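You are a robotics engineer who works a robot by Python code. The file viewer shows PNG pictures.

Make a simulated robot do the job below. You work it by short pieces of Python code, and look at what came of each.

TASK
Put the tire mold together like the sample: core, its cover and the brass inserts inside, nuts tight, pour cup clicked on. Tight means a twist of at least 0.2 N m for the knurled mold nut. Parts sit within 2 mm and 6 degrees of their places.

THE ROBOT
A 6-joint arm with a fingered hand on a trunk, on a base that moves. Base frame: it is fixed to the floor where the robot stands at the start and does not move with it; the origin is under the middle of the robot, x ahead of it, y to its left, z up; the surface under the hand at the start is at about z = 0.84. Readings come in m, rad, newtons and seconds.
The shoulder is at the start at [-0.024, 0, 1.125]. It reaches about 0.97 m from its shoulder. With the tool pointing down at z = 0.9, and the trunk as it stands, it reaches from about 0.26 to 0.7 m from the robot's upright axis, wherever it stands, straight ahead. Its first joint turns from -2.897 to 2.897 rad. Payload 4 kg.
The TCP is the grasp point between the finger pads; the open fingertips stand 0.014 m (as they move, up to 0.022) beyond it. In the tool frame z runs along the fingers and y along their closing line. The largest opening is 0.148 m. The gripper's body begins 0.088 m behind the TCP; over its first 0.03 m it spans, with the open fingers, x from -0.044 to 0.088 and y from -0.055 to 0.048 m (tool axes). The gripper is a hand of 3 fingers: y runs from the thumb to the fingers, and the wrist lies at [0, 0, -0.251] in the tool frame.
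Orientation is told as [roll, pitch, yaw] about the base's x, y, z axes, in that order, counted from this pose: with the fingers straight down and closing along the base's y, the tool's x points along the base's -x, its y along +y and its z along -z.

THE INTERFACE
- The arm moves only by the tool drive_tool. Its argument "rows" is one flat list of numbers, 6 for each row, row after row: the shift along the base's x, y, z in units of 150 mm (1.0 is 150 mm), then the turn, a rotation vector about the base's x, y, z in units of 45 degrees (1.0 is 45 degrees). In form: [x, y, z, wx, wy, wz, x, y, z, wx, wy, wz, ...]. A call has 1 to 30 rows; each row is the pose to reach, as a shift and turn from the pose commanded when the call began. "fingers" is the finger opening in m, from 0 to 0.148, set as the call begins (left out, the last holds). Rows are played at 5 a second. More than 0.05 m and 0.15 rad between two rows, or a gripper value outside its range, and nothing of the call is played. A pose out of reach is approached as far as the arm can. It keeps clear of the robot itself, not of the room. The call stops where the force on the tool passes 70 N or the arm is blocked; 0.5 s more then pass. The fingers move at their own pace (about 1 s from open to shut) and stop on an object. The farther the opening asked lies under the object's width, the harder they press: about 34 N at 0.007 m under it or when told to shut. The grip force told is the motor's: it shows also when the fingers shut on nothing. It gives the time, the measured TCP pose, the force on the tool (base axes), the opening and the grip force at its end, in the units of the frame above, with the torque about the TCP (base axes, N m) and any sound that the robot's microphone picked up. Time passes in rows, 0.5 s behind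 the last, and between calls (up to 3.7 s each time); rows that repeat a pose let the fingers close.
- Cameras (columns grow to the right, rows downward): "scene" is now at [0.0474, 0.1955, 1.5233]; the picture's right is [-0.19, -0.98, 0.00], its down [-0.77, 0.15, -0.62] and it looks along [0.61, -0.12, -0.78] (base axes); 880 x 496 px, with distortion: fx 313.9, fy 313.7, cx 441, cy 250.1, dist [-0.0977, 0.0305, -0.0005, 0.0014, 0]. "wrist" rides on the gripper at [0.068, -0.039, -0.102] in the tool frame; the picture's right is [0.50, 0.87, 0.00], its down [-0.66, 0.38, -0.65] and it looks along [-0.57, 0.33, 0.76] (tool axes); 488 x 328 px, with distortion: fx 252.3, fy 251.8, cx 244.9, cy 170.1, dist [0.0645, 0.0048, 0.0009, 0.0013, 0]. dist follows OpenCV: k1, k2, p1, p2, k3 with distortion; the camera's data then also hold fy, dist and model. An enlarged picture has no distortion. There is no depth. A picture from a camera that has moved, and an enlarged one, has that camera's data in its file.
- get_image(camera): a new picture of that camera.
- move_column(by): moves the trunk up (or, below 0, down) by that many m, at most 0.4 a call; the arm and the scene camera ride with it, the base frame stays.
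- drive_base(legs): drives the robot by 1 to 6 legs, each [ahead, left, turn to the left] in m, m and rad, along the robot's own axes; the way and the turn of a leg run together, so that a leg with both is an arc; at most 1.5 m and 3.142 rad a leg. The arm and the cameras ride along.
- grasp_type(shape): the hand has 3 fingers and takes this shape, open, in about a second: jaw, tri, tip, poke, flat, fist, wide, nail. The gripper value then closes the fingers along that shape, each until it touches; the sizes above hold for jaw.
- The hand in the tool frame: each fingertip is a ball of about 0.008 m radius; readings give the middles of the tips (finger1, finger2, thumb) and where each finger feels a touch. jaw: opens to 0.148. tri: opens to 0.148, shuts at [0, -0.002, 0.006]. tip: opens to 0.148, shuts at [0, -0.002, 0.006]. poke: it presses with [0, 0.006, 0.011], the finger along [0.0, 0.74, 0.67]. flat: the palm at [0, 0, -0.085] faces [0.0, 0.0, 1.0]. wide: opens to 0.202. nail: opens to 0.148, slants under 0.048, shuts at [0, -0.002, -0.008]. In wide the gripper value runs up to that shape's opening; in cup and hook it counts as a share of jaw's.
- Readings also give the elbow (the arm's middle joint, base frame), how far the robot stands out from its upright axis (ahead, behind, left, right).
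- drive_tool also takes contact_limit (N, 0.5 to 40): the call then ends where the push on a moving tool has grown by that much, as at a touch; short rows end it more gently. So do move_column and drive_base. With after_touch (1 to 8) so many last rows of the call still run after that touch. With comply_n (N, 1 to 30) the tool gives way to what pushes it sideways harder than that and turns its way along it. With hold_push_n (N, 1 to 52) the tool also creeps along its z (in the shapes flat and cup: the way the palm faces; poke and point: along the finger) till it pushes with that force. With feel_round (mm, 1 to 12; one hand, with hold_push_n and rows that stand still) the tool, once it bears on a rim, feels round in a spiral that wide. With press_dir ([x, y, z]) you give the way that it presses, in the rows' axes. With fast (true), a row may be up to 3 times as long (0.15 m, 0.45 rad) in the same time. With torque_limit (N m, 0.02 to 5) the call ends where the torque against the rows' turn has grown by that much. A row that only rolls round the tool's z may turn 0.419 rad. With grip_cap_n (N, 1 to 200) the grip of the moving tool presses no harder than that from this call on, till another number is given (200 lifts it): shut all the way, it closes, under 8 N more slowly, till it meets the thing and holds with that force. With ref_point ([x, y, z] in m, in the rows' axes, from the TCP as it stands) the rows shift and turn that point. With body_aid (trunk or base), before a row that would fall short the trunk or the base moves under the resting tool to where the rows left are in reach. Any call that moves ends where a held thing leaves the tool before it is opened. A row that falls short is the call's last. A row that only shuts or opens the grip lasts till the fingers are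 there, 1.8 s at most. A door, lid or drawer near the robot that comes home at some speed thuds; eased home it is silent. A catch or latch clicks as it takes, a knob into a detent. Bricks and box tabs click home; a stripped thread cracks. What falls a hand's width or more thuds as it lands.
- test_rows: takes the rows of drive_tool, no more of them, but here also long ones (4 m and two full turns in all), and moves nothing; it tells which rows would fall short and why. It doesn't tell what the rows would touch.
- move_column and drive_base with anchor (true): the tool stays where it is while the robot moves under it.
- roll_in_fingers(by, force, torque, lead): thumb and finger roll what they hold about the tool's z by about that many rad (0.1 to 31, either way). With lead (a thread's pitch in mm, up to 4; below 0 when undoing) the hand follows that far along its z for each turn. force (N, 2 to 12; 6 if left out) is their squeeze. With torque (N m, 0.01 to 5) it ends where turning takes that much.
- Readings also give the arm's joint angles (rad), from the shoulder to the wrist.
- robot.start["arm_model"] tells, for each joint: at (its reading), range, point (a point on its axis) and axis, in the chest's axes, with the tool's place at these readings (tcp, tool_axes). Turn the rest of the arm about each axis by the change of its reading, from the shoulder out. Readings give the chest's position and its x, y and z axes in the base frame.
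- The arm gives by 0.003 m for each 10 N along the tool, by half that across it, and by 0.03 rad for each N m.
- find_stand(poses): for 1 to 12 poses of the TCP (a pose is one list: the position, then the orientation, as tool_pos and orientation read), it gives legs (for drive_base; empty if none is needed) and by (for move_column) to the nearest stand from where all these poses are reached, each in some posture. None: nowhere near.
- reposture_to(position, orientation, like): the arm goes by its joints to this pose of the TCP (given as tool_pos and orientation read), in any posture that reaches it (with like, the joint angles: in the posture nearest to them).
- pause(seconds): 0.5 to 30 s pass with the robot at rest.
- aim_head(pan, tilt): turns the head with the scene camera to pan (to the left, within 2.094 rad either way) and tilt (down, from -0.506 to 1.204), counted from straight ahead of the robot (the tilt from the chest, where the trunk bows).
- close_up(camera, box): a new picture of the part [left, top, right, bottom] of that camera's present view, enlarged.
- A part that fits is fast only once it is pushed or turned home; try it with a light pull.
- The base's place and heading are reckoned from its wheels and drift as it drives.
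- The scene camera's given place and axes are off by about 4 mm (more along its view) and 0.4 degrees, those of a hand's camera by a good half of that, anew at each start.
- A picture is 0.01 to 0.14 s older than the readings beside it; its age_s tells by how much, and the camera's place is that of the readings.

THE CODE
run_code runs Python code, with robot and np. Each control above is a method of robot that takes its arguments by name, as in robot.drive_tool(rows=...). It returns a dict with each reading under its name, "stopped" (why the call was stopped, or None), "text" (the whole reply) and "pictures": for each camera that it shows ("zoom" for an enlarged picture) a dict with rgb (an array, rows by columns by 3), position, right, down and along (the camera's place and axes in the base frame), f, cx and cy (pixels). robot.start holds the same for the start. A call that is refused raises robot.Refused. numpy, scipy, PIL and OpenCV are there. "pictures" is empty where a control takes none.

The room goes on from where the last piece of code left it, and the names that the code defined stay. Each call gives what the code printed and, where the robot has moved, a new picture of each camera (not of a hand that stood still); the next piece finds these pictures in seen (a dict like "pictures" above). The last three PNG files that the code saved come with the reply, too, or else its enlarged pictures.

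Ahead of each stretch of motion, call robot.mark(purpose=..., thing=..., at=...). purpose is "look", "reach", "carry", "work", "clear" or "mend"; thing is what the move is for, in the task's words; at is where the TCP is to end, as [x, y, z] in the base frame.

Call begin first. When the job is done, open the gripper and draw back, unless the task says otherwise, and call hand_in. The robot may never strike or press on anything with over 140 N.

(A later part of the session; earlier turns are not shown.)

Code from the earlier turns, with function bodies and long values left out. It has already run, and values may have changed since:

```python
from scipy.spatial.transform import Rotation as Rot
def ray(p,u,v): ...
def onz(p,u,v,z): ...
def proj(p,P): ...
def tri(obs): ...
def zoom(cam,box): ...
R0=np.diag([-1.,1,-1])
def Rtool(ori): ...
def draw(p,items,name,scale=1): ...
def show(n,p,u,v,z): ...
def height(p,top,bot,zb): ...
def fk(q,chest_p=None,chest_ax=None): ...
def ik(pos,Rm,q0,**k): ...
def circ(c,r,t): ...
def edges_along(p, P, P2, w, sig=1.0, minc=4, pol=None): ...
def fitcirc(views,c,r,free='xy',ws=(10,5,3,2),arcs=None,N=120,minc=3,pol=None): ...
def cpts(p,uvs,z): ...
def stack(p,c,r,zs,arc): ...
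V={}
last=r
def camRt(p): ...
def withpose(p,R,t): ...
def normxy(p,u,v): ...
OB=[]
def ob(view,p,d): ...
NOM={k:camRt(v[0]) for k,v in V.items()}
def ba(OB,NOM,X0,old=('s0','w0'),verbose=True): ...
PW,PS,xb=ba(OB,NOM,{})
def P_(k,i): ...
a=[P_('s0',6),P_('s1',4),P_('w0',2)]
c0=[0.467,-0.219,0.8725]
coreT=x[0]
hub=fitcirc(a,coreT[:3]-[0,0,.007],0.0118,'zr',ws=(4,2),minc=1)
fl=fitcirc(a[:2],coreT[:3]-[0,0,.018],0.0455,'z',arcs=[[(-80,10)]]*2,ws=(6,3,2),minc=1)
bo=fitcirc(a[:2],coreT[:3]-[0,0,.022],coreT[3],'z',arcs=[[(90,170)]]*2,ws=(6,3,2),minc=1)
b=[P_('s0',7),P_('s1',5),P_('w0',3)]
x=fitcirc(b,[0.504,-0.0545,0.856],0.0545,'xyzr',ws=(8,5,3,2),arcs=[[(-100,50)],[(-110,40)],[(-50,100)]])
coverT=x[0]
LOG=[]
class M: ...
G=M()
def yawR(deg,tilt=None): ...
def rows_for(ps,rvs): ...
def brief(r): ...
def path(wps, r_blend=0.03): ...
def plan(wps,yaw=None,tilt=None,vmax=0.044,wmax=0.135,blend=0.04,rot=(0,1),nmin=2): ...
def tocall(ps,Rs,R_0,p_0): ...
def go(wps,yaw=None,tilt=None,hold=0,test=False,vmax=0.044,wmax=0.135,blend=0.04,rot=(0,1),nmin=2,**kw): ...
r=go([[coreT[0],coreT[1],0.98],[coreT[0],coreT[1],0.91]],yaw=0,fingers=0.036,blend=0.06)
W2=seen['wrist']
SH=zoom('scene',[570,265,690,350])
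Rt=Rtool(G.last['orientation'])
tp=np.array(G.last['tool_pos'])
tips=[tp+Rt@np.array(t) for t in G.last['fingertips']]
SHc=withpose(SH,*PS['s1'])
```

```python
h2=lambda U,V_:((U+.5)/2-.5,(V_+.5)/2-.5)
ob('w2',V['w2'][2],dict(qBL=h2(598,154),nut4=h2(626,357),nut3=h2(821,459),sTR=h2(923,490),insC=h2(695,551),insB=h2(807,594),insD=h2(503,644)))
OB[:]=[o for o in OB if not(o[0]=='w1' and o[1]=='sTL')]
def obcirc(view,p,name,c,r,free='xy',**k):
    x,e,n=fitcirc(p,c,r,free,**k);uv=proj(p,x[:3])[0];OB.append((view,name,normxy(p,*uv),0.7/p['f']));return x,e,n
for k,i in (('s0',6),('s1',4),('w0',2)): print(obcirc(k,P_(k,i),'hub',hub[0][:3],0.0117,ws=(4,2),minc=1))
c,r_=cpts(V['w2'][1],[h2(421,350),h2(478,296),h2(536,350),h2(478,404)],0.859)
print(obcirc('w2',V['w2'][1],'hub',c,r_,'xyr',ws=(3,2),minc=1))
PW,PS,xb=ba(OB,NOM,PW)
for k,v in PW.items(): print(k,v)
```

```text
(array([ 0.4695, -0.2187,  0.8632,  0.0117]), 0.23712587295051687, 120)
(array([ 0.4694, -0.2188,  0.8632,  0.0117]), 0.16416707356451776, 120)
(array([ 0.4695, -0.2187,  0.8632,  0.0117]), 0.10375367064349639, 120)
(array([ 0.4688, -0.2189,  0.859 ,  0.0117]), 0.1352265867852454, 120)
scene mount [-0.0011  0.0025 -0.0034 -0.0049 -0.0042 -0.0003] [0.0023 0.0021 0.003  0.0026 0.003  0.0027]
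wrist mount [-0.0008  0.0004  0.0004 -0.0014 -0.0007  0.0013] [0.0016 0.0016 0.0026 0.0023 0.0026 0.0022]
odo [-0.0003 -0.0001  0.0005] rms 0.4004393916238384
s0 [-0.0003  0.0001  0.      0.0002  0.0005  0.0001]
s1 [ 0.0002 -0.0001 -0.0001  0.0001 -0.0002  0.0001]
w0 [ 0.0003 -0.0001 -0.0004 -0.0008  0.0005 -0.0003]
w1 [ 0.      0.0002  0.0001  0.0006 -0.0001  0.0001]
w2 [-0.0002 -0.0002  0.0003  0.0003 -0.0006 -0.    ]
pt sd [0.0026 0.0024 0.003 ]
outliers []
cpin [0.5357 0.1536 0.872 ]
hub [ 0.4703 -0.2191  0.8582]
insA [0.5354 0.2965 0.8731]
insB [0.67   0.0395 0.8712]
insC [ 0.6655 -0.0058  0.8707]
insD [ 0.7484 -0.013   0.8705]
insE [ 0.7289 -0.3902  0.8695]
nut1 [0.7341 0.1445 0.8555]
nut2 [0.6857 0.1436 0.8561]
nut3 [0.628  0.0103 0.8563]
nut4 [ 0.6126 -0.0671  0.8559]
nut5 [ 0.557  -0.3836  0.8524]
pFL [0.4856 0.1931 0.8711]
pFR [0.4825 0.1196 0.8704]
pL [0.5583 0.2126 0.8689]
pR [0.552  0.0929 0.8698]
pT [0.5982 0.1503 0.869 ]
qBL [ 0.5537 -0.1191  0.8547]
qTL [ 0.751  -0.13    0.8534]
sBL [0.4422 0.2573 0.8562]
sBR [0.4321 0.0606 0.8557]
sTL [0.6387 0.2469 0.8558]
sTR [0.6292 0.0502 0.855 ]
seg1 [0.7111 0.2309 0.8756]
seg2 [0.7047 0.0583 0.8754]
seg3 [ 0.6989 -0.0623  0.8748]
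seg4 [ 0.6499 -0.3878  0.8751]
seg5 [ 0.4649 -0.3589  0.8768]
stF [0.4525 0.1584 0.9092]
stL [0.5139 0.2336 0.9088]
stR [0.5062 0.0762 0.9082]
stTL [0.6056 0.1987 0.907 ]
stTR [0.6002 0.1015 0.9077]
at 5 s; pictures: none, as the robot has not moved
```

```python
def steps(ps,**kw):
    ps=[np.array(p,float) for p in ps]
    rows=tocall(ps,[yawR(G.yaw,G.tilt)]*len(ps),yawR(G.yaw,G.tilt),G.p)
    r=robot.drive_tool(rows=rows,**kw)
    if r['stopped'] or 'hold_push_n' in kw: G.p=np.array(r['tool_pos']);print('resync')
    else: G.p=ps[-1]
    G.last=r;LOG.append((G.p.copy(),G.yaw,{k:v for k,v in r.items() if k!='pictures'}));brief(r);print('    cmd',G.p,round(G.yaw,2),'meas-cmd mm',np.round((np.array(r['tool_pos'])-G.p)*1e3,1))
    return r
def down(xy,zfast,zend,step=0.001,fast=0.005,**kw):
    z0=G.p[2];n=max(1,int(np.ceil((z0-zfast)/fast)))
    ps=[np.r_[G.p[:2]+(np.array(xy)-G.p[:2])*min(1,(i+1)/max(1,n*0.6)),z0+(zfast-z0)*(i+1)/n] for i in range(n)]
    m=int(np.ceil((zfast-zend)/step-1e-6));ps+=[np.r_[xy,zfast+(zend-zfast)*(i+1)/m] for i in range(m)]
    return steps(ps,**kw)
r=down(PW['hub'][:2],0.866,0.855,contact_limit=2.5)
```

```text
resync
t 9.2 pos [0.4692, -0.2194, 0.8615] ori [0.0, 0.003, -0.002] F [0.5, 0.9, 0.7] T [-0.01, 0.04, -0.03] gap 0.037 grip 0.1 stop stopped in row 17: the force on the tool changed by as much as was asked; the commanded pose now lies on the row's line, as far along as the tool got
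    fingertips: [[0.022, 0.0126, 0.0061], [-0.0217, 0.0127, 0.0062], [0.0007, -0.0258, 0.0062]] | touch: [[0.0403, 0.0215, -0.0013], -, -] | joint angles: [0.635, 0.431, 0.0, 2.278, 0.239, 0.335, -2.429] | joints allow a turn about the tool's z of: [5.411, -0.524] | stopped in row 17: the force on the tool changed by as much as was asked; the commanded pose now lies on the row's line, as far along as the tool got
    cmd [ 0.4692 -0.2194  0.8615] 0 meas-cmd mm [0. 0. 0.]
at 9 s; pictures: scene, wrist
```

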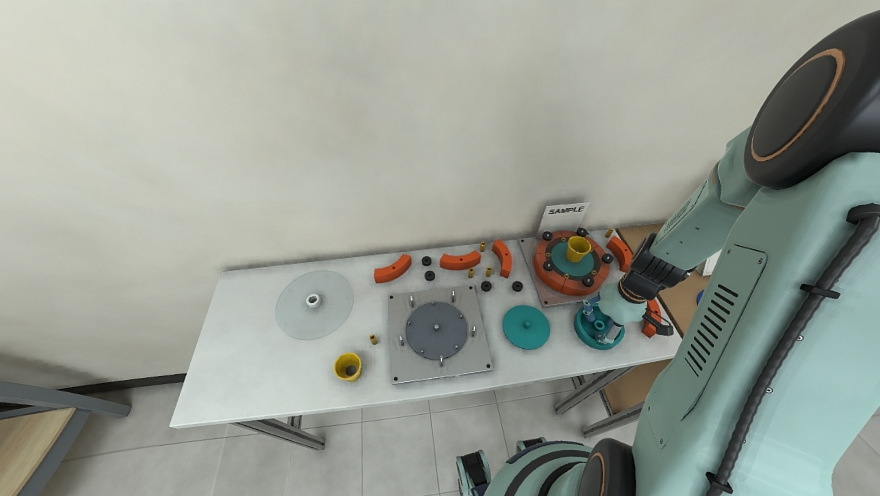

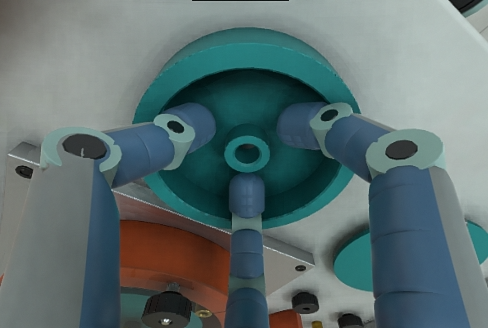

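```python
W3=seen['wrist']
V['w3']=[W3,zoom('wrist',[120,20,380,235]),zoom('wrist',[185,105,307,200]),zoom('wrist',[240,235,380,328])]
NOM['w3']=camRt(W3)
def wcorr(p,x=None):
    x=xb if x is None else x
    R,t=camRt(p);return withpose(p,R@Rot.from_rotvec(x[9:12]).as_matrix(),t+R@x[6:9])
p=wcorr(V['w3'][1]);p2=wcorr(V['w3'][2])
hb=fitcirc(p2,[0.4703,-0.219,0.858],0.0117,'xyz',ws=(12,6,3,2),minc=1);print('hub',hb)
rim=fitcirc(p,hb[0][:3]+[0,0,.007],0.0544,'xyz',ws=(4,3,2),minc=1,arcs=[[(170,250),(-35,10),(50,100)]]);print('rim',rim)
Rt=Rtool(G.last['orientation']);tp=np.array(G.last['tool_pos'])
tips=[tp+Rt@np.array(t) for t in G.last['fingertips']]
print(tp+Rt@np.array([0.0403, 0.0215, -0.0013]),np.mean(tips,0))
draw(p,[('ball',t,0.008) for t in tips]+[('circ',rim[0][:3],rim[0][3]),('circ',rim[0][:3],0.0455),('circ',hb[0][:3],hb[0][3])],'a.png',2)
draw(p2,[('ball',t,0.008) for t in tips]+[('circ',hb[0][:3],hb[0][3])],'b.png',2)
draw(wcorr(V['w3'][3]),[('ball',PW[k],0.002) for k in('qBL','nut4','nut3','insC')],'c.png',2)
```

```text
hub (array([ 0.4704, -0.2204,  0.8619,  0.0117]), 0.19698988345687382, 117)
rim (array([ 0.471 , -0.2201,  0.8679,  0.0544]), 0.24764398000997206, 54)
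[ 0.4289 -0.1978  0.8629] [ 0.4688 -0.2196  0.8553]
at 9 s; pictures: a.png, b.png, c.png
```

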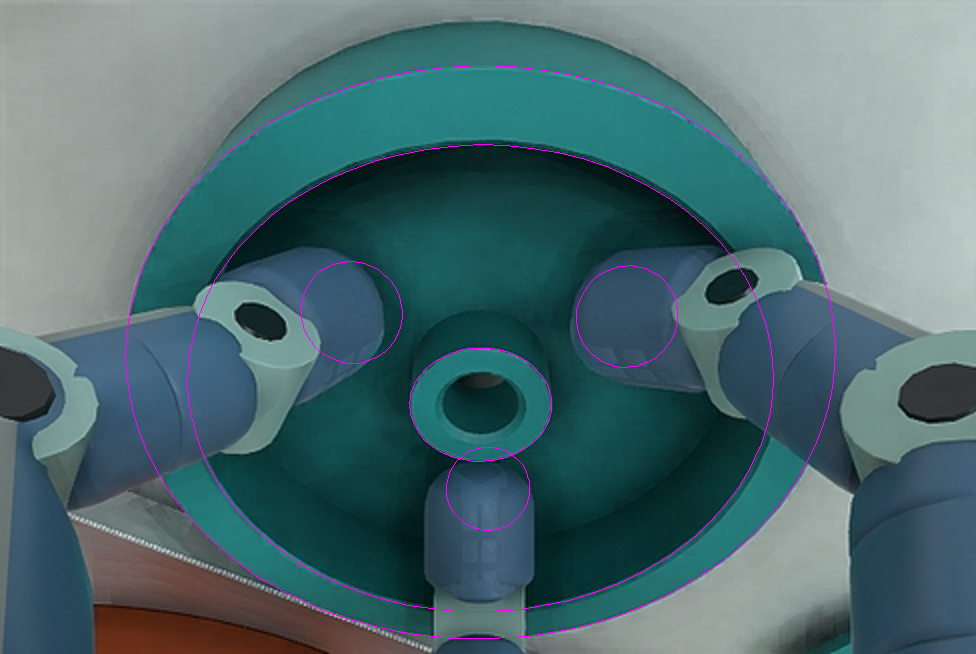

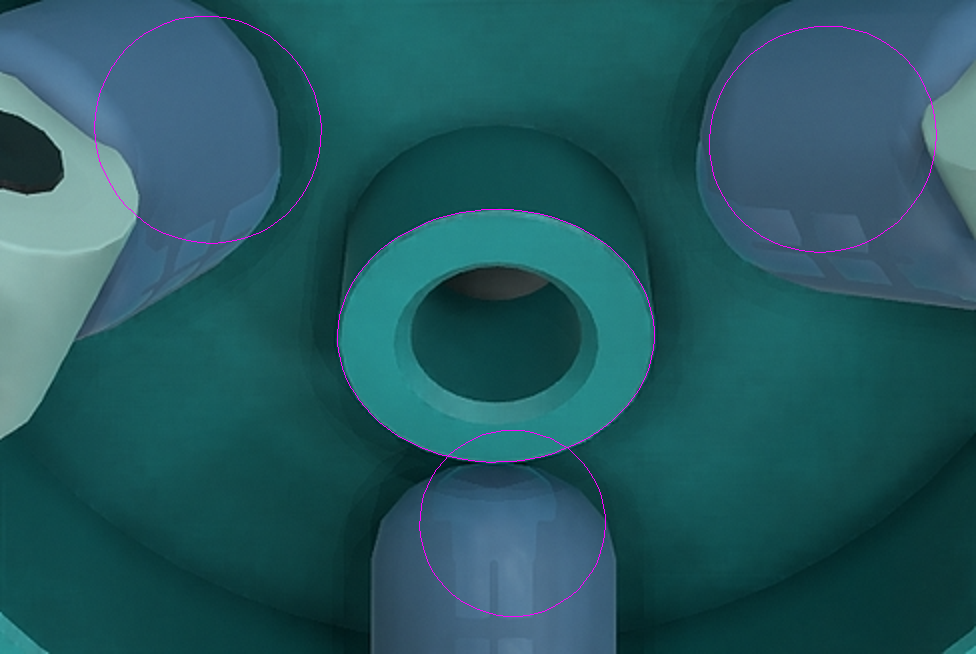

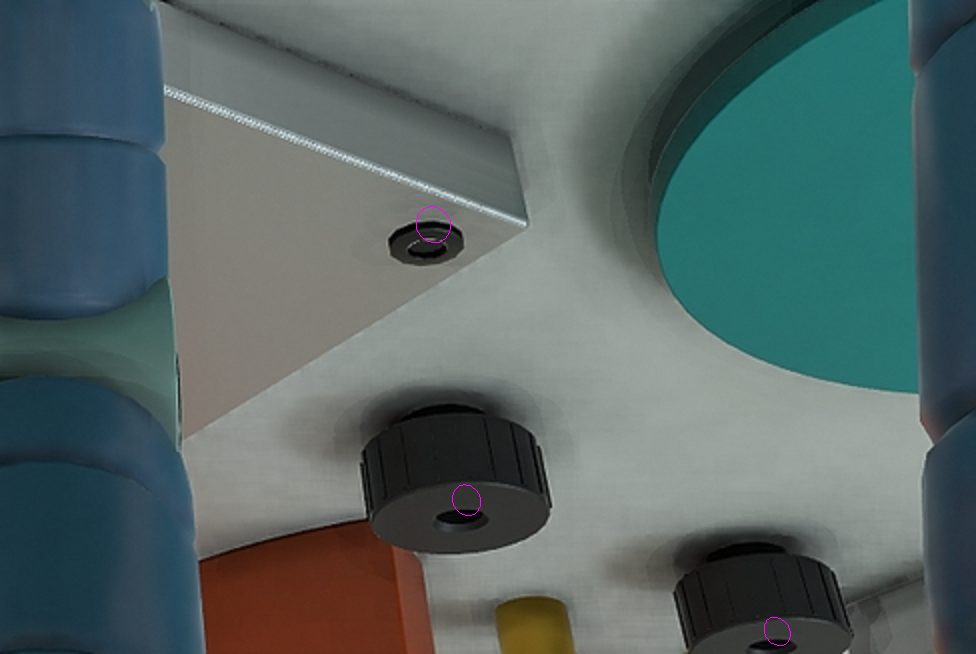

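```python
RD={'w0':robot.start,'w1':last,'w2':LOG[0][2],'w3':LOG[1][2]}
for k,rd in RD.items():
    Rt=Rtool(rd['orientation']);tp=np.array(rd['tool_pos']);R,t=NOM[k]
    p_,R_,_=fk(rd['joint angles'],rd['chest position'],rd['chest axes'])
    print(k,'cam in tool',Rt.T@(t-tp),Rot.from_matrix(Rt.T@R).as_rotvec(),'fk-meas',(p_-tp)*1e3,Rot.from_matrix(R_@Rt.T).as_rotvec(), 'cam',t)
print(G.last['pictures'].keys())
for k,v in G.last['pictures'].items(): print(k,v['position'],v['along'],v['age_s'])
print(W3['position'],W3['along'],V['w3'][1]['position'],V['w3'][2]['position'])
print(LOG[1][2]['text'])
```

```text
w0 cam in tool [ 0.0693 -0.0387 -0.1037] [-0.6462 -0.3714  0.9995] fk-meas [0.2888 1.4213 0.6828] [ 0.     -0.0011  0.0013] cam [ 0.3108 -0.1604  1.2741]
w1 cam in tool [ 0.0682 -0.0407 -0.1022] [-0.6446 -0.3724  0.9981] fk-meas [ 0.3373 -0.4934  1.0179] [ 0.     -0.0005  0.0019] cam [ 0.5078 -0.1611  1.2729]
w2 cam in tool [ 0.0687 -0.0404 -0.1024] [-0.6464 -0.3719  0.9993] fk-meas [ 0.7751 -0.3134  1.4294] [ 0.0002 -0.001   0.0008] cam [ 0.4009 -0.2595  1.0118]
w3 cam in tool [ 0.0672 -0.0408 -0.1027] [-0.6472 -0.3725  1.    ] fk-meas [ 1.0341 -0.8739  0.4567] [-0.0003 -0.0022  0.0019] cam [ 0.4022 -0.2601  0.9644]
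dict_keys([])
[ 0.4022 -0.2601  0.9644] [ 0.5652  0.3273 -0.7573] [ 0.4022 -0.2601  0.9644] [ 0.4022 -0.2601  0.9644]
time: 9.2
tool_pos: [0.4692, -0.2194, 0.8615]
orientation: [0.0, 0.003, -0.002]
ft_force: [0.5, 0.9, 0.7]
wrist_torque: [-0.01, 0.04, -0.03]
finger_gap: 0.037
grip_force: 0.1
shape: tip
fingertips: [[0.022, 0.0126, 0.0061], [-0.0217, 0.0127, 0.0062], [0.0007, -0.0258, 0.0062]]
touch: [[0.0403, 0.0215, -0.0013], -, -]
joint angles: [0.635, 0.431, 0.0, 2.278, 0.239, 0.335, -2.429]
elbow: [0.3682, -0.1135, 1.4242]
joints allow a turn about the tool's z of: [5.411, -0.524]
trunk travel left (down, up): [-0.275, 0.042]
robot x, y, heading: [0.1954, 0.0004, 0.005]
stands out: [0.337, 0.278, 0.347, 0.288]
chest position: [0.142, -0.0001, 1.1299]
chest axes: [[0.9912, -0.0014, -0.1323], [0.0014, 1.0, 0.0], [0.1323, -0.0002, 0.9912]]
head pan, tilt: [-0.19, 0.897]
stopped in row 17: the force on the tool changed by as much as was asked; the commanded pose now lies on the row's line, as far along as the tool got
at 9 s; pictures: none, as the robot has not moved
```

```python
p0=G.p.copy()
ps=[p0+[0.0004,0.0001,0]]+[p0+[0.0008,0.0002,-0.0006*i] for i in range(0,9)]
r=steps(ps,fingers=0.029,contact_limit=2.0)
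```

```text
resync
t 10.3 pos [0.4697, -0.2197, 0.8637] ori [-0.002, -0.001, -0.002] F [0.5, 0.6, 7.9] T [-0.01, 0.02, -0.04] gap 0.0281 grip 12.5 stop stopped in row 2: the force on the tool changed by as much as was asked; the commanded pose now lies on the row's line, as far along as the tool got
    fingertips: [[0.0119, 0.0059, 0.002], [-0.0113, 0.0056, 0.002], [0.0001, -0.0147, 0.002]] | touch: [[0.0096, 0.0026, 0.0094], [-0.0082, 0.0049, 0.0091], [0.0011, -0.0138, 0.0089]] | joint angles: [0.635, 0.424, 0.0, 2.279, 0.237, 0.339, -2.426] | joints allow a turn about the tool's z of: [5.411, -0.524] | stopped in row 2: the force on the tool changed by as much as was asked; the commanded pose now lies on the row's line, as far along as the tool got
    cmd [ 0.4697 -0.2197  0.8637] 0 meas-cmd mm [0. 0. 0.]
at 10 s; pictures: scene, wrist
```

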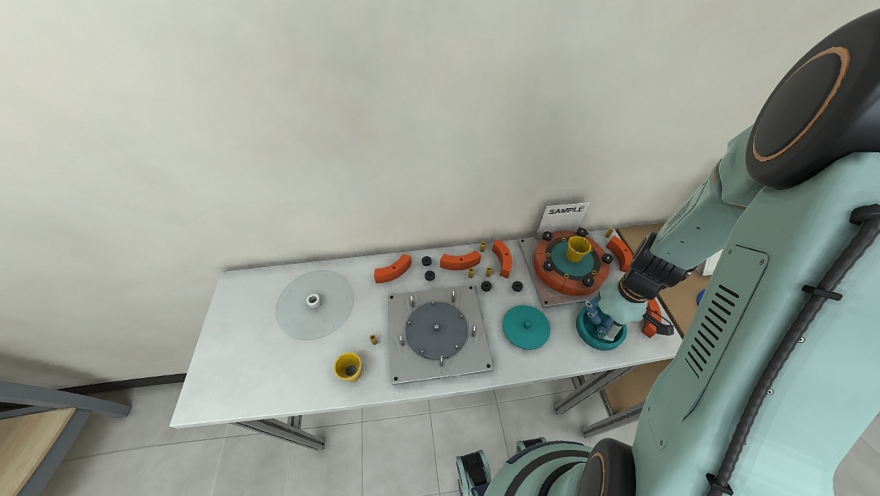

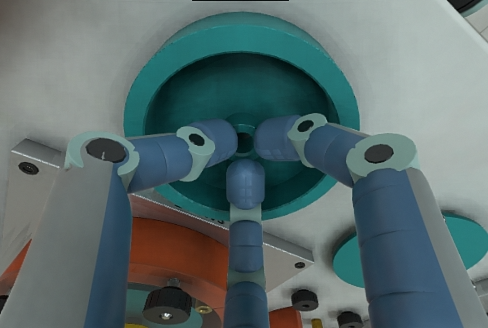

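```python
W4=seen['wrist']
V['w4']=[W4,zoom('wrist',[110,5,380,235]),zoom('wrist',[185,95,307,190]),zoom('wrist',[240,235,380,328])]
NOM['w4']=camRt(W4);RD['w4']=G.last
CAM_R=Rot.from_rotvec([-0.6461,-0.3720,0.9992]).as_matrix();CAM_T=np.array([0.0683,-0.0398,-0.1026])
def intool(p,t=None,R=None):
    # picture posed in a level frame fixed to the tool: base-like axes at yaw 0, origin TCP
    return withpose(p,R0@(CAM_R if R is None else R),R0@(CAM_T if t is None else t))
for k in('w2','w3','w4'):
    p=intool(V[k][1])
    uv={'w2':[h2(188,320),h2(480,44),h2(768,320)],'w3':[h2(128,350),h2(480,66),h2(835,345)]}.get(k)
    if uv is None: uv=[proj(p,onz(intool(W4),u,v,0))[0] for u,v in[(123,130),(241,26),(359,130)]]
    c,r_=cpts(p,uv,0);c=np.array(p['position'])+(c-p['position'])*0.055/r_
    rim=fitcirc(p,c,0.055,'xyz',ws=(6,4,3,2),minc=1,arcs=[[(165,255),(-35,10),(50,100)]]);print(k,'rim',rim)
    inn=fitcirc(p,rim[0][:3],0.046,'zr',ws=(4,3,2),minc=1,arcs=[[(165,255),(-35,10),(50,100)]]);print(k,'inner',inn)
draw(p,[('circ',rim[0][:3],rim[0][3]),('circ',inn[0][:3],inn[0][3]),('circ',rim[0][:3]-[0,0,.007],0.012)],'a.png',2)
draw(intool(V['w4'][2]),[('circ',rim[0][:3]-[0,0,.007],0.012)]+[('ball',R0@np.array(t),0.008) for t in G.last['fingertips']],'b.png',2)
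S4=zoom('scene',[560,280,660,360])
```

```text
w2 rim (array([ 0.0005,  0.0013, -0.0449,  0.055 ]), 0.15335199079190465, 51)
w2 inner (array([ 0.0005,  0.0013, -0.0456,  0.0461]), 0.29203833354637976, 56)
w3 rim (array([0.0003, 0.0012, 0.0049, 0.055 ]), 0.12090625773933522, 54)
w3 inner (array([0.0003, 0.0012, 0.004 , 0.0464]), 0.15024347315830738, 58)
w4 rim (array([-0.0027, -0.0037,  0.0024,  0.055 ]), 0.28776322828431067, 57)
w4 inner (array([-0.0027, -0.0037,  0.0015,  0.0463]), 0.17116501970819087, 58)
at 10 s; pictures: a.png, b.png
```

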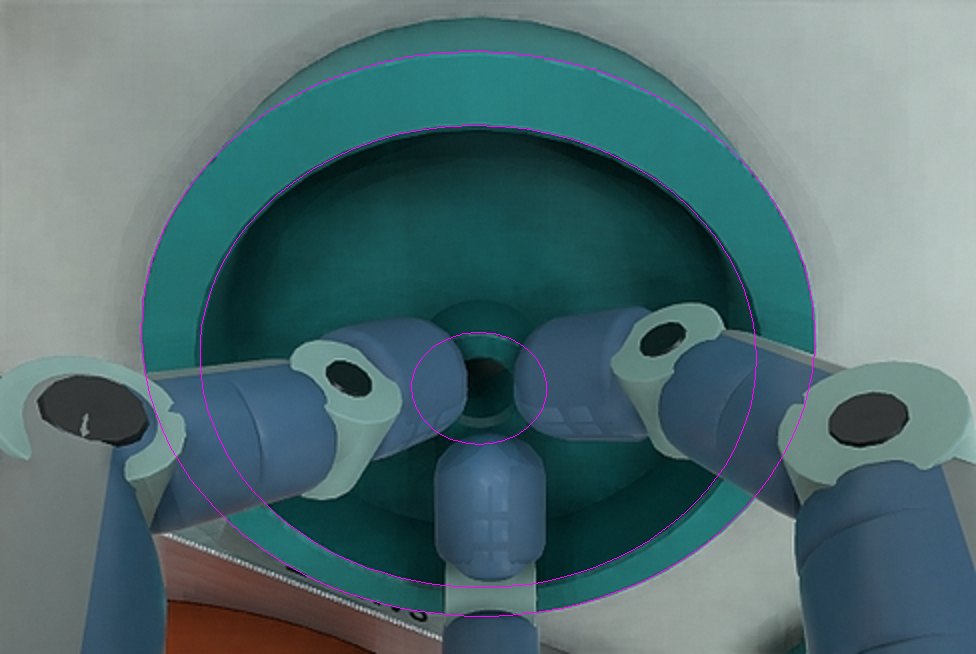

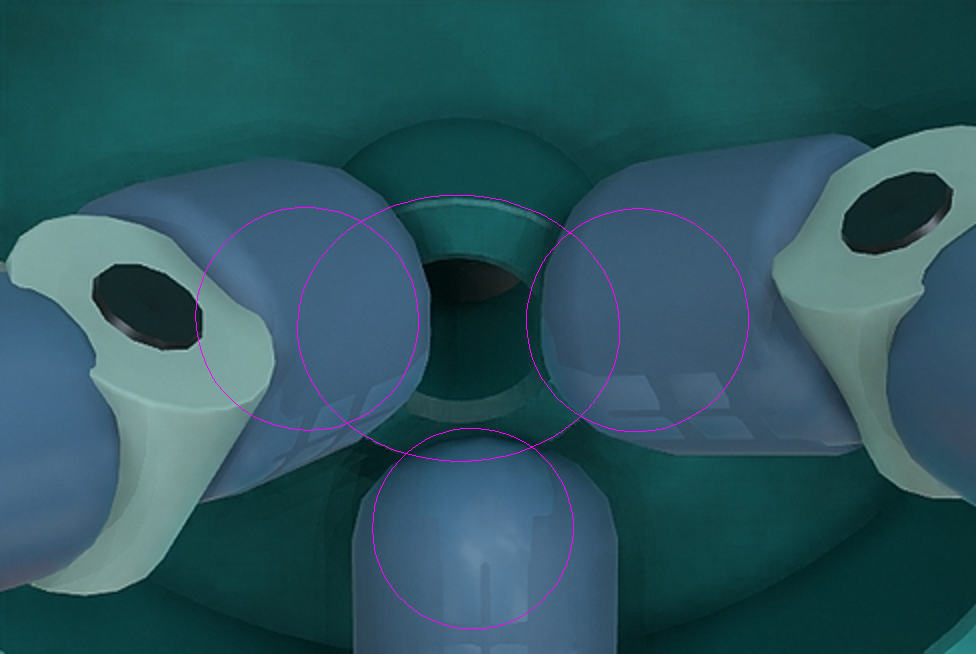

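```python
CAM_T0=CAM_T.copy()
CAM_T=CAM_T0+CAM_R@np.array([-0.0009,0,0.0058])
robot.mark(purpose='mend',thing='core',at=[0.4708,-0.222,0.858])
p0=G.p.copy()
r=steps([p0+[0,0,0.002],p0+[0.0004,-0.001,0.0035],p0+[0.0011,-0.0024,0.0035]],fingers=0.033)
```

```text
t 11.3 pos [0.4699, -0.2217, 0.8653] ori [0.0, 0.001, -0.002] F [0.1, 0.2, 0.2] T [0.02, -0.01, 0.02] gap 0.0331 grip 0.0 stop None
    fingertips: [[0.0209, 0.0121, 0.0052], [-0.0211, 0.0123, 0.0059], [0.0, -0.0247, 0.0064]] | joint angles: [0.641, 0.422, 0.0, 2.272, 0.234, 0.347, -2.428] | joints allow a turn about the tool's z of: [5.411, -0.524]
    cmd [ 0.4708 -0.2221  0.8672] 0 meas-cmd mm [-0.9  0.4 -1.9]
at 11 s; pictures: scene, wrist
```

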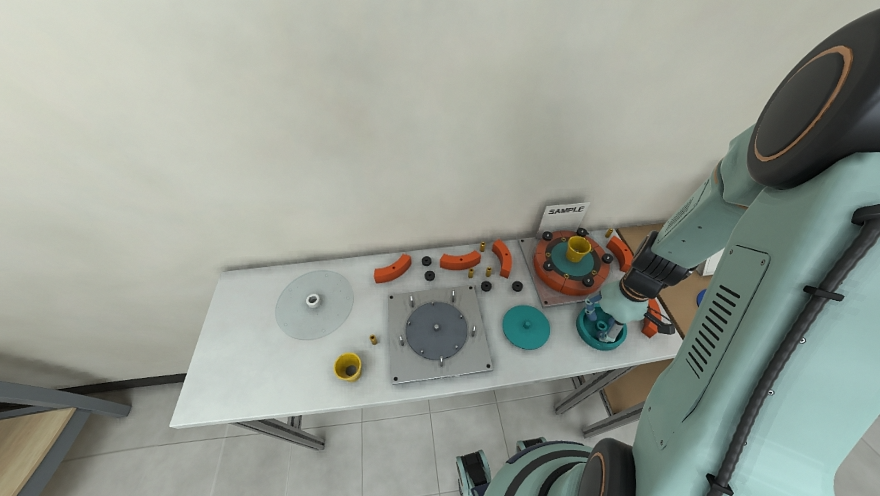

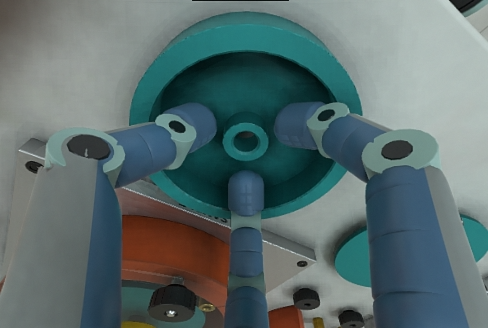

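```python
G.p=np.array(G.last['tool_pos'])
def corefit(c0=None):
    z1=zoom('wrist',[110,5,380,240]);p=intool(z1)
    c=np.array([0,0,-0.003]) if c0 is None else c0
    rim=fitcirc(p,c,0.055,'xyz',ws=(10,6,4,3,2),minc=1,arcs=[[(165,255),(-35,10),(50,100)]]);print('rim',rim)
    return p,rim[0]
p,rim=corefit()
p2=intool(zoom('wrist',[185,95,307,190]))
hb=fitcirc(p2,rim[:3]-[0,0,.007],0.012,'xyz',ws=(4,3,2),minc=1);print('hub',hb)
hb2=fitcirc(p2,rim[:3]-[0,0,.007],0.012,'zr',ws=(4,3,2),minc=1);print('hub',hb2)
draw(p,[('circ',rim[:3],rim[3]),('circ',hb[0][:3],hb[0][3])]+[('ball',R0@np.array(t),0.008) for t in G.last['fingertips']],'a.png',2)
draw(p2,[('circ',hb[0][:3],hb[0][3])]+[('ball',R0@np.array(t),0.008) for t in G.last['fingertips']],'b.png',2)
```

```text
rim (array([ 0.0002, -0.0008, -0.0036,  0.055 ]), 0.1389112193499019, 58)
hub (array([ 0.0007, -0.0005, -0.0111,  0.012 ]), 0.2178571661114171, 116)
hub (array([ 0.0002, -0.0008, -0.0103,  0.0119]), 0.22303103160238696, 112)
at 11 s; pictures: a.png, b.png
```

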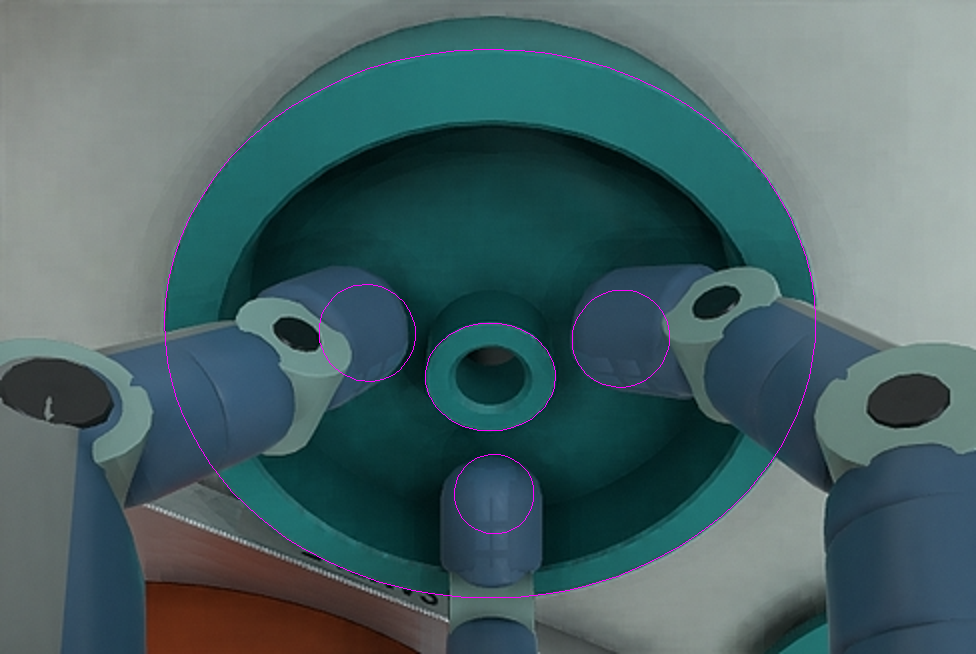

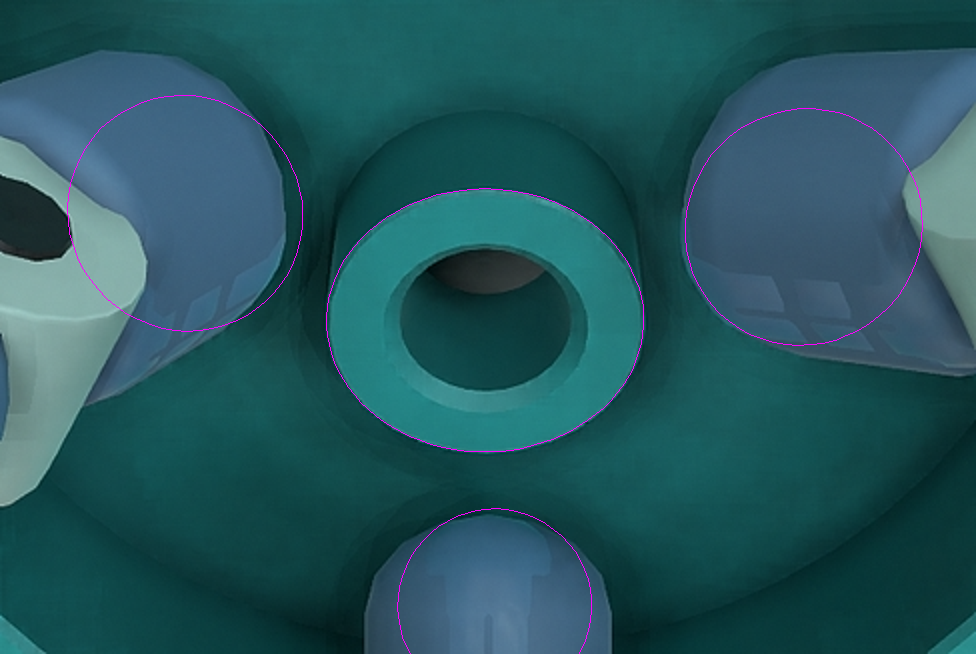

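```python
robot.mark(purpose='reach',thing='core',at=[0.470,-0.222,0.858])
xy=G.p[:2]+[0.0003,-0.0003]
r=down(xy,G.p[2]-0.005,G.p[2]-0.0095,step=0.0006,fast=0.002,fingers=0.030,contact_limit=2.0)
```

```text
resync
t 12.8 pos [0.4699, -0.2214, 0.8594] ori [0.0, 0.001, -0.002] F [-0.4, -0.5, -0.1] T [-0.01, -0.03, -0.01] gap 0.0296 grip 0.0 stop stopped in row 5: the force on the tool changed by as much as was asked; the commanded pose now lies on the row's line, as far along as the tool got
    fingertips: [[0.0199, 0.0118, 0.0056], [-0.0199, 0.012, 0.0057], [-0.0005, -0.0225, 0.0059]] | touch: [-, [-0.0395, 0.0245, -0.0034], [-0.0003, -0.0247, 0.0153]] | joint angles: [0.639, 0.44, 0.0, 2.272, 0.244, 0.332, -2.438] | joints allow a turn about the tool's z of: [5.411, -0.524] | stopped in row 5: the force on the tool changed by as much as was asked; the commanded pose now lies on the row's line, as far along as the tool got
    cmd [ 0.4699 -0.2214  0.8594] 0 meas-cmd mm [0. 0. 0.]
at 13 s; pictures: scene, wrist
```

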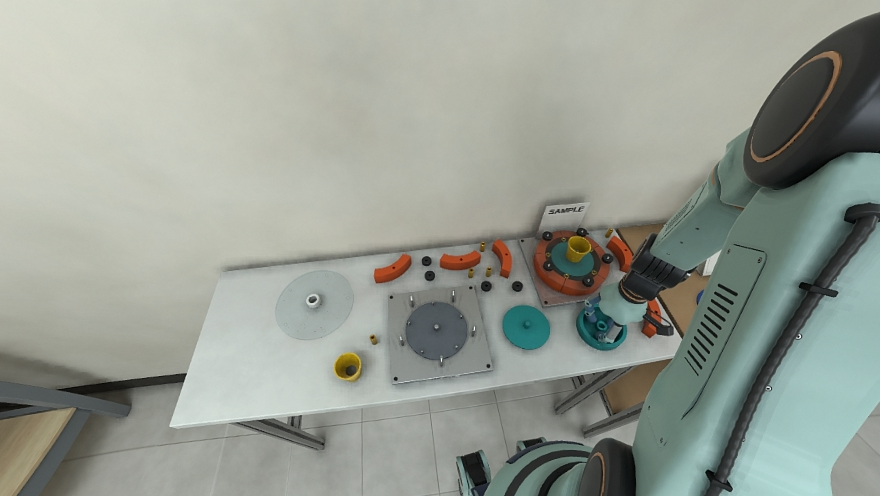

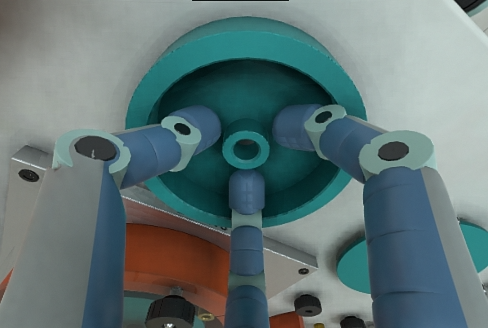

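```python
r=steps([G.p]*4,fingers=0.0,grip_cap_n=7)
p,rim=corefit(np.array([0,0,0.002]))
```

```text
t 14.1 pos [0.4699, -0.2216, 0.8594] ori [0.0, 0.001, -0.002] F [-0.5, -1.4, 1.1] T [-0.04, 0.0, 0.02] gap 0.0183 grip 5.1 stop None
    mean force: [-0.01, -0.44, 1.27] | fingertips: [[0.0156, 0.0097, 0.006], [-0.0152, 0.0083, 0.005], [0.001, -0.0169, 0.0058]] | touch: [[0.0114, 0.0059, 0.0061], [-0.0096, 0.0053, 0.0048], [0.001, -0.0118, 0.0075]] | joint angles: [0.639, 0.44, 0.0, 2.272, 0.243, 0.332, -2.435] | joints allow a turn about the tool's z of: [5.411, -0.524]
    cmd [ 0.4699 -0.2214  0.8594] 0 meas-cmd mm [ 0.  -0.2  0. ]
rim (array([0.0008, 0.0007, 0.0026, 0.055 ]), 0.16494988937730137, 54)
at 14 s; pictures: scene, wrist, 086_zoom.png
```

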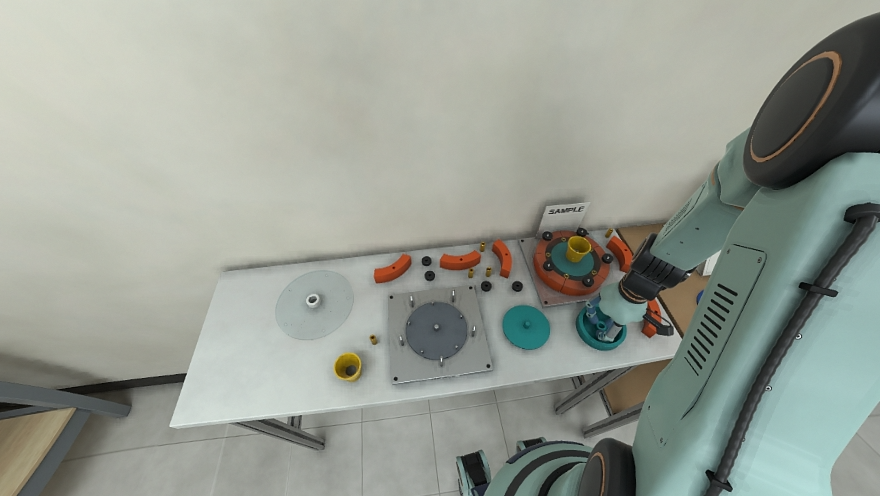

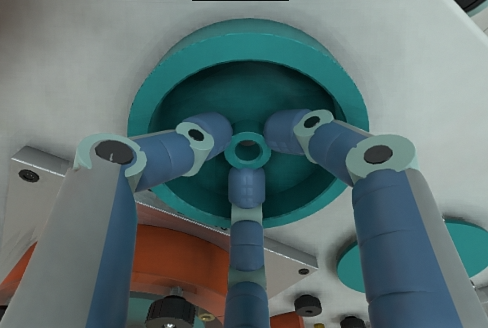

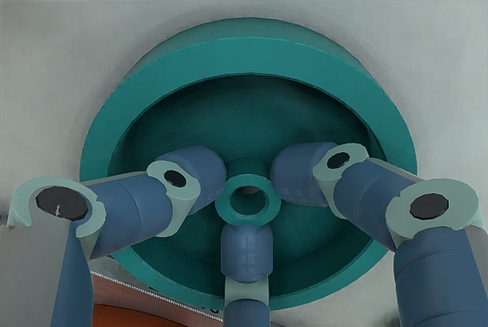

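```python
robot.mark(purpose='carry',thing='core',at=[0.539,0.156,0.872])
p0=G.p.copy()
r=steps([p0+[0,0,z] for z in (0.002,0.006,0.013,0.021)],grip_cap_n=10)
p,rim=corefit(np.array([0,0,0.002]))
```

```text
t 15.4 pos [0.4718, -0.2241, 0.8804] ori [0.0, 0.001, -0.002] F [-0.4, 0.0, -0.4] T [0.0, 0.01, -0.01] gap 0.0178 grip 9.7 stop None
    fingertips: [[0.0156, 0.0097, 0.006], [-0.0143, 0.0093, 0.0053], [-0.0003, -0.0162, 0.0064]] | touch: [[0.0117, 0.0051, 0.0059], [-0.0088, 0.0059, 0.0053], [0.0003, -0.0104, 0.006]] | joint angles: [0.646, 0.384, 0.0, 2.271, 0.211, 0.387, -2.409] | joints allow a turn about the tool's z of: [5.411, -0.524]
    cmd [ 0.4699 -0.2214  0.8804] 0 meas-cmd mm [ 1.9 -2.7 -0. ]
rim (array([-0.0004,  0.0005,  0.0037,  0.055 ]), 0.24124124400829788, 51)
at 15 s; pictures: scene, wrist, 089_zoom.png
```

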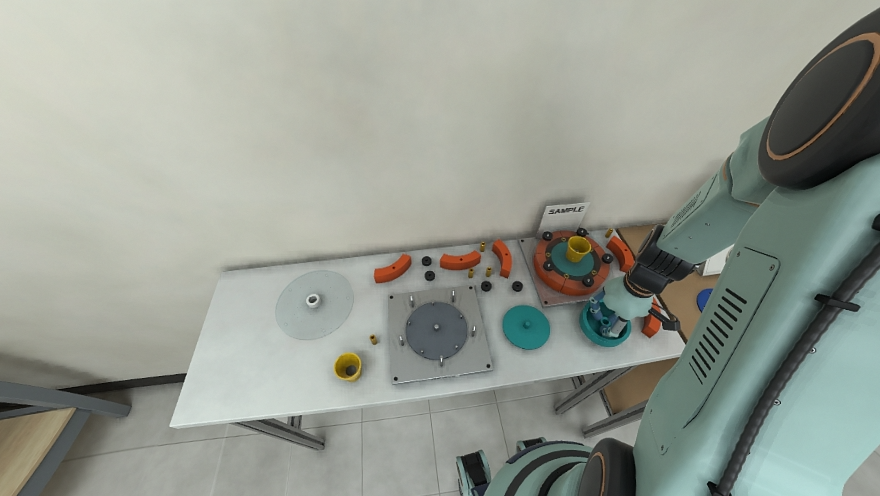

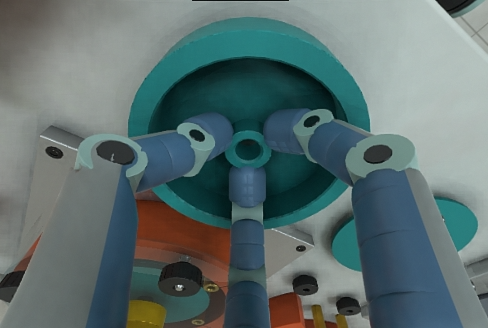

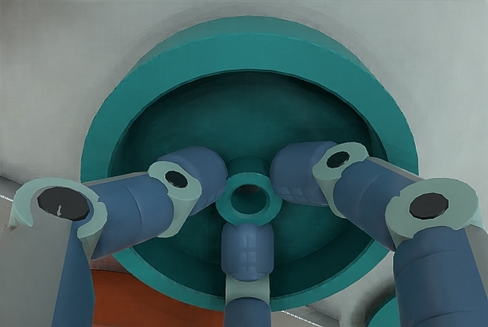

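```python
for c,y,rd in LOG:
    p_,R_,_=fk(rd['joint angles'],rd['chest position'],rd['chest axes'])
    p2_,R2_,_=fk(rd['joint angles'],[0.142,-0.0001,1.1299],[[0.9912,-0.0014,-0.1322],[0.0014,1,0],[0.1322,-0.0002,0.9912]])
    print(rd['time'],'cmd',c,'meas',rd['tool_pos'],'fk',p_,'fk2',p2_,Rot.from_matrix(R2_@R0.T).as_rotvec(),rd['chest position'],rd['chest axes'][0])
W5=seen['wrist']
print('cam-implied tcp',np.array(W5['position'])-R0@CAM_T0)
W5b=robot.get_image(camera='wrist')['pictures']['wrist'];print(W5b['position'],W5b['age_s'],W5['age_s'])
for k in ('w2','w3','w4'): print(k,NOM[k][1]-R0@CAM_T0)
V['w5']=[W5,zoom('wrist',[240,225,380,328]),zoom('wrist',[20,110,110,180])]
```

```text
5.3 cmd [ 0.4694 -0.2188  0.91  ] meas [0.4696, -0.2192, 0.9093] fk [ 0.4704 -0.2195  0.9107] fk2 [ 0.4706 -0.2196  0.9107] [ 0.0002  0.0001 -0.0012] [0.1418, -0.0, 1.1299] [0.9912, -0.0014, -0.1321]
9.2 cmd [ 0.4692 -0.2194  0.8615] meas [0.4692, -0.2194, 0.8615] fk [ 0.4702 -0.2203  0.862 ] fk2 [ 0.4703 -0.2203  0.862 ] [-0.0003  0.0007 -0.0001] [0.142, -0.0001, 1.1299] [0.9912, -0.0014, -0.1323]
10.3 cmd [ 0.4697 -0.2197  0.8637] meas [0.4697, -0.2197, 0.8637] fk [ 0.4704 -0.22    0.8646] fk2 [ 0.4706 -0.2202  0.8644] [-0.0012 -0.001  -0.0007] [0.1417, 0.0002, 1.1299] [0.9913, -0.0014, -0.132]
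11.3 cmd [ 0.4708 -0.2221  0.8672] meas [0.4699, -0.2217, 0.8653] fk [ 0.4714 -0.2234  0.8664] fk2 [ 0.4715 -0.2234  0.8664] [-0.0019 -0.0022 -0.0011] [0.142, -0.0001, 1.1299] [0.9912, -0.0014, -0.1323]
12.8 cmd [ 0.4699 -0.2214  0.8594] meas [0.4699, -0.2214, 0.8594] fk [ 0.4708 -0.2227  0.8596] fk2 [ 0.4709 -0.2227  0.8596] [-0.0002 -0.0001 -0.    ] [0.1419, -0.0001, 1.1299] [0.9912, -0.0014, -0.1322]
14.1 cmd [ 0.4699 -0.2214  0.8594] meas [0.4699, -0.2216, 0.8594] fk [ 0.4707 -0.2227  0.8596] fk2 [ 0.4708 -0.2227  0.8596] [-0.0004  0.0002 -0.0021] [0.1419, -0.0001, 1.1299] [0.9912, -0.0014, -0.1322]
15.4 cmd [ 0.4699 -0.2214  0.8804] meas [0.4718, -0.2241, 0.8804] fk [ 0.471  -0.2241  0.8807] fk2 [ 0.471  -0.224   0.8808] [-0.0013 -0.0007 -0.0005] [0.1421, -0.0002, 1.1299] [0.9912, -0.0013, -0.1324]
cam-implied tcp [ 0.4692 -0.2244  0.8802]
[ 0.4009 -0.2642  0.9828] 0.112 0.112
w2 [ 0.4692 -0.2197  0.9092]
w3 [ 0.4705 -0.2203  0.8618]
w4 [ 0.4699 -0.2201  0.8637]
at 15 s; pictures: 092_zoom.png, 093_zoom.png
```

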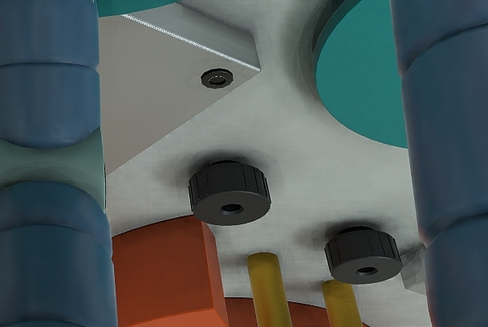

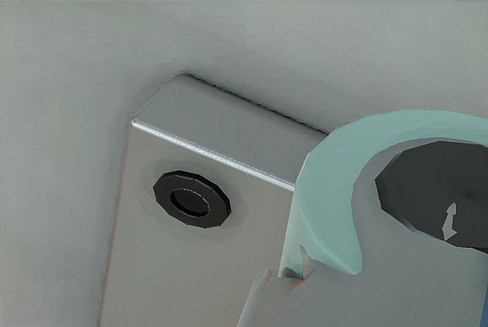

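```python
MA=zoom('scene',[380,282,500,350]);MB=zoom('scene',[380,322,500,390])
MC=zoom('scene',[412,296,472,340])
print(MA['position'],MA['f'],MC['f'])
```

```text
[0.2436 0.1953 1.5233] 2246.2 3485.3
at 15 s; pictures: 094_zoom.png, 095_zoom.png, 096_zoom.png
```

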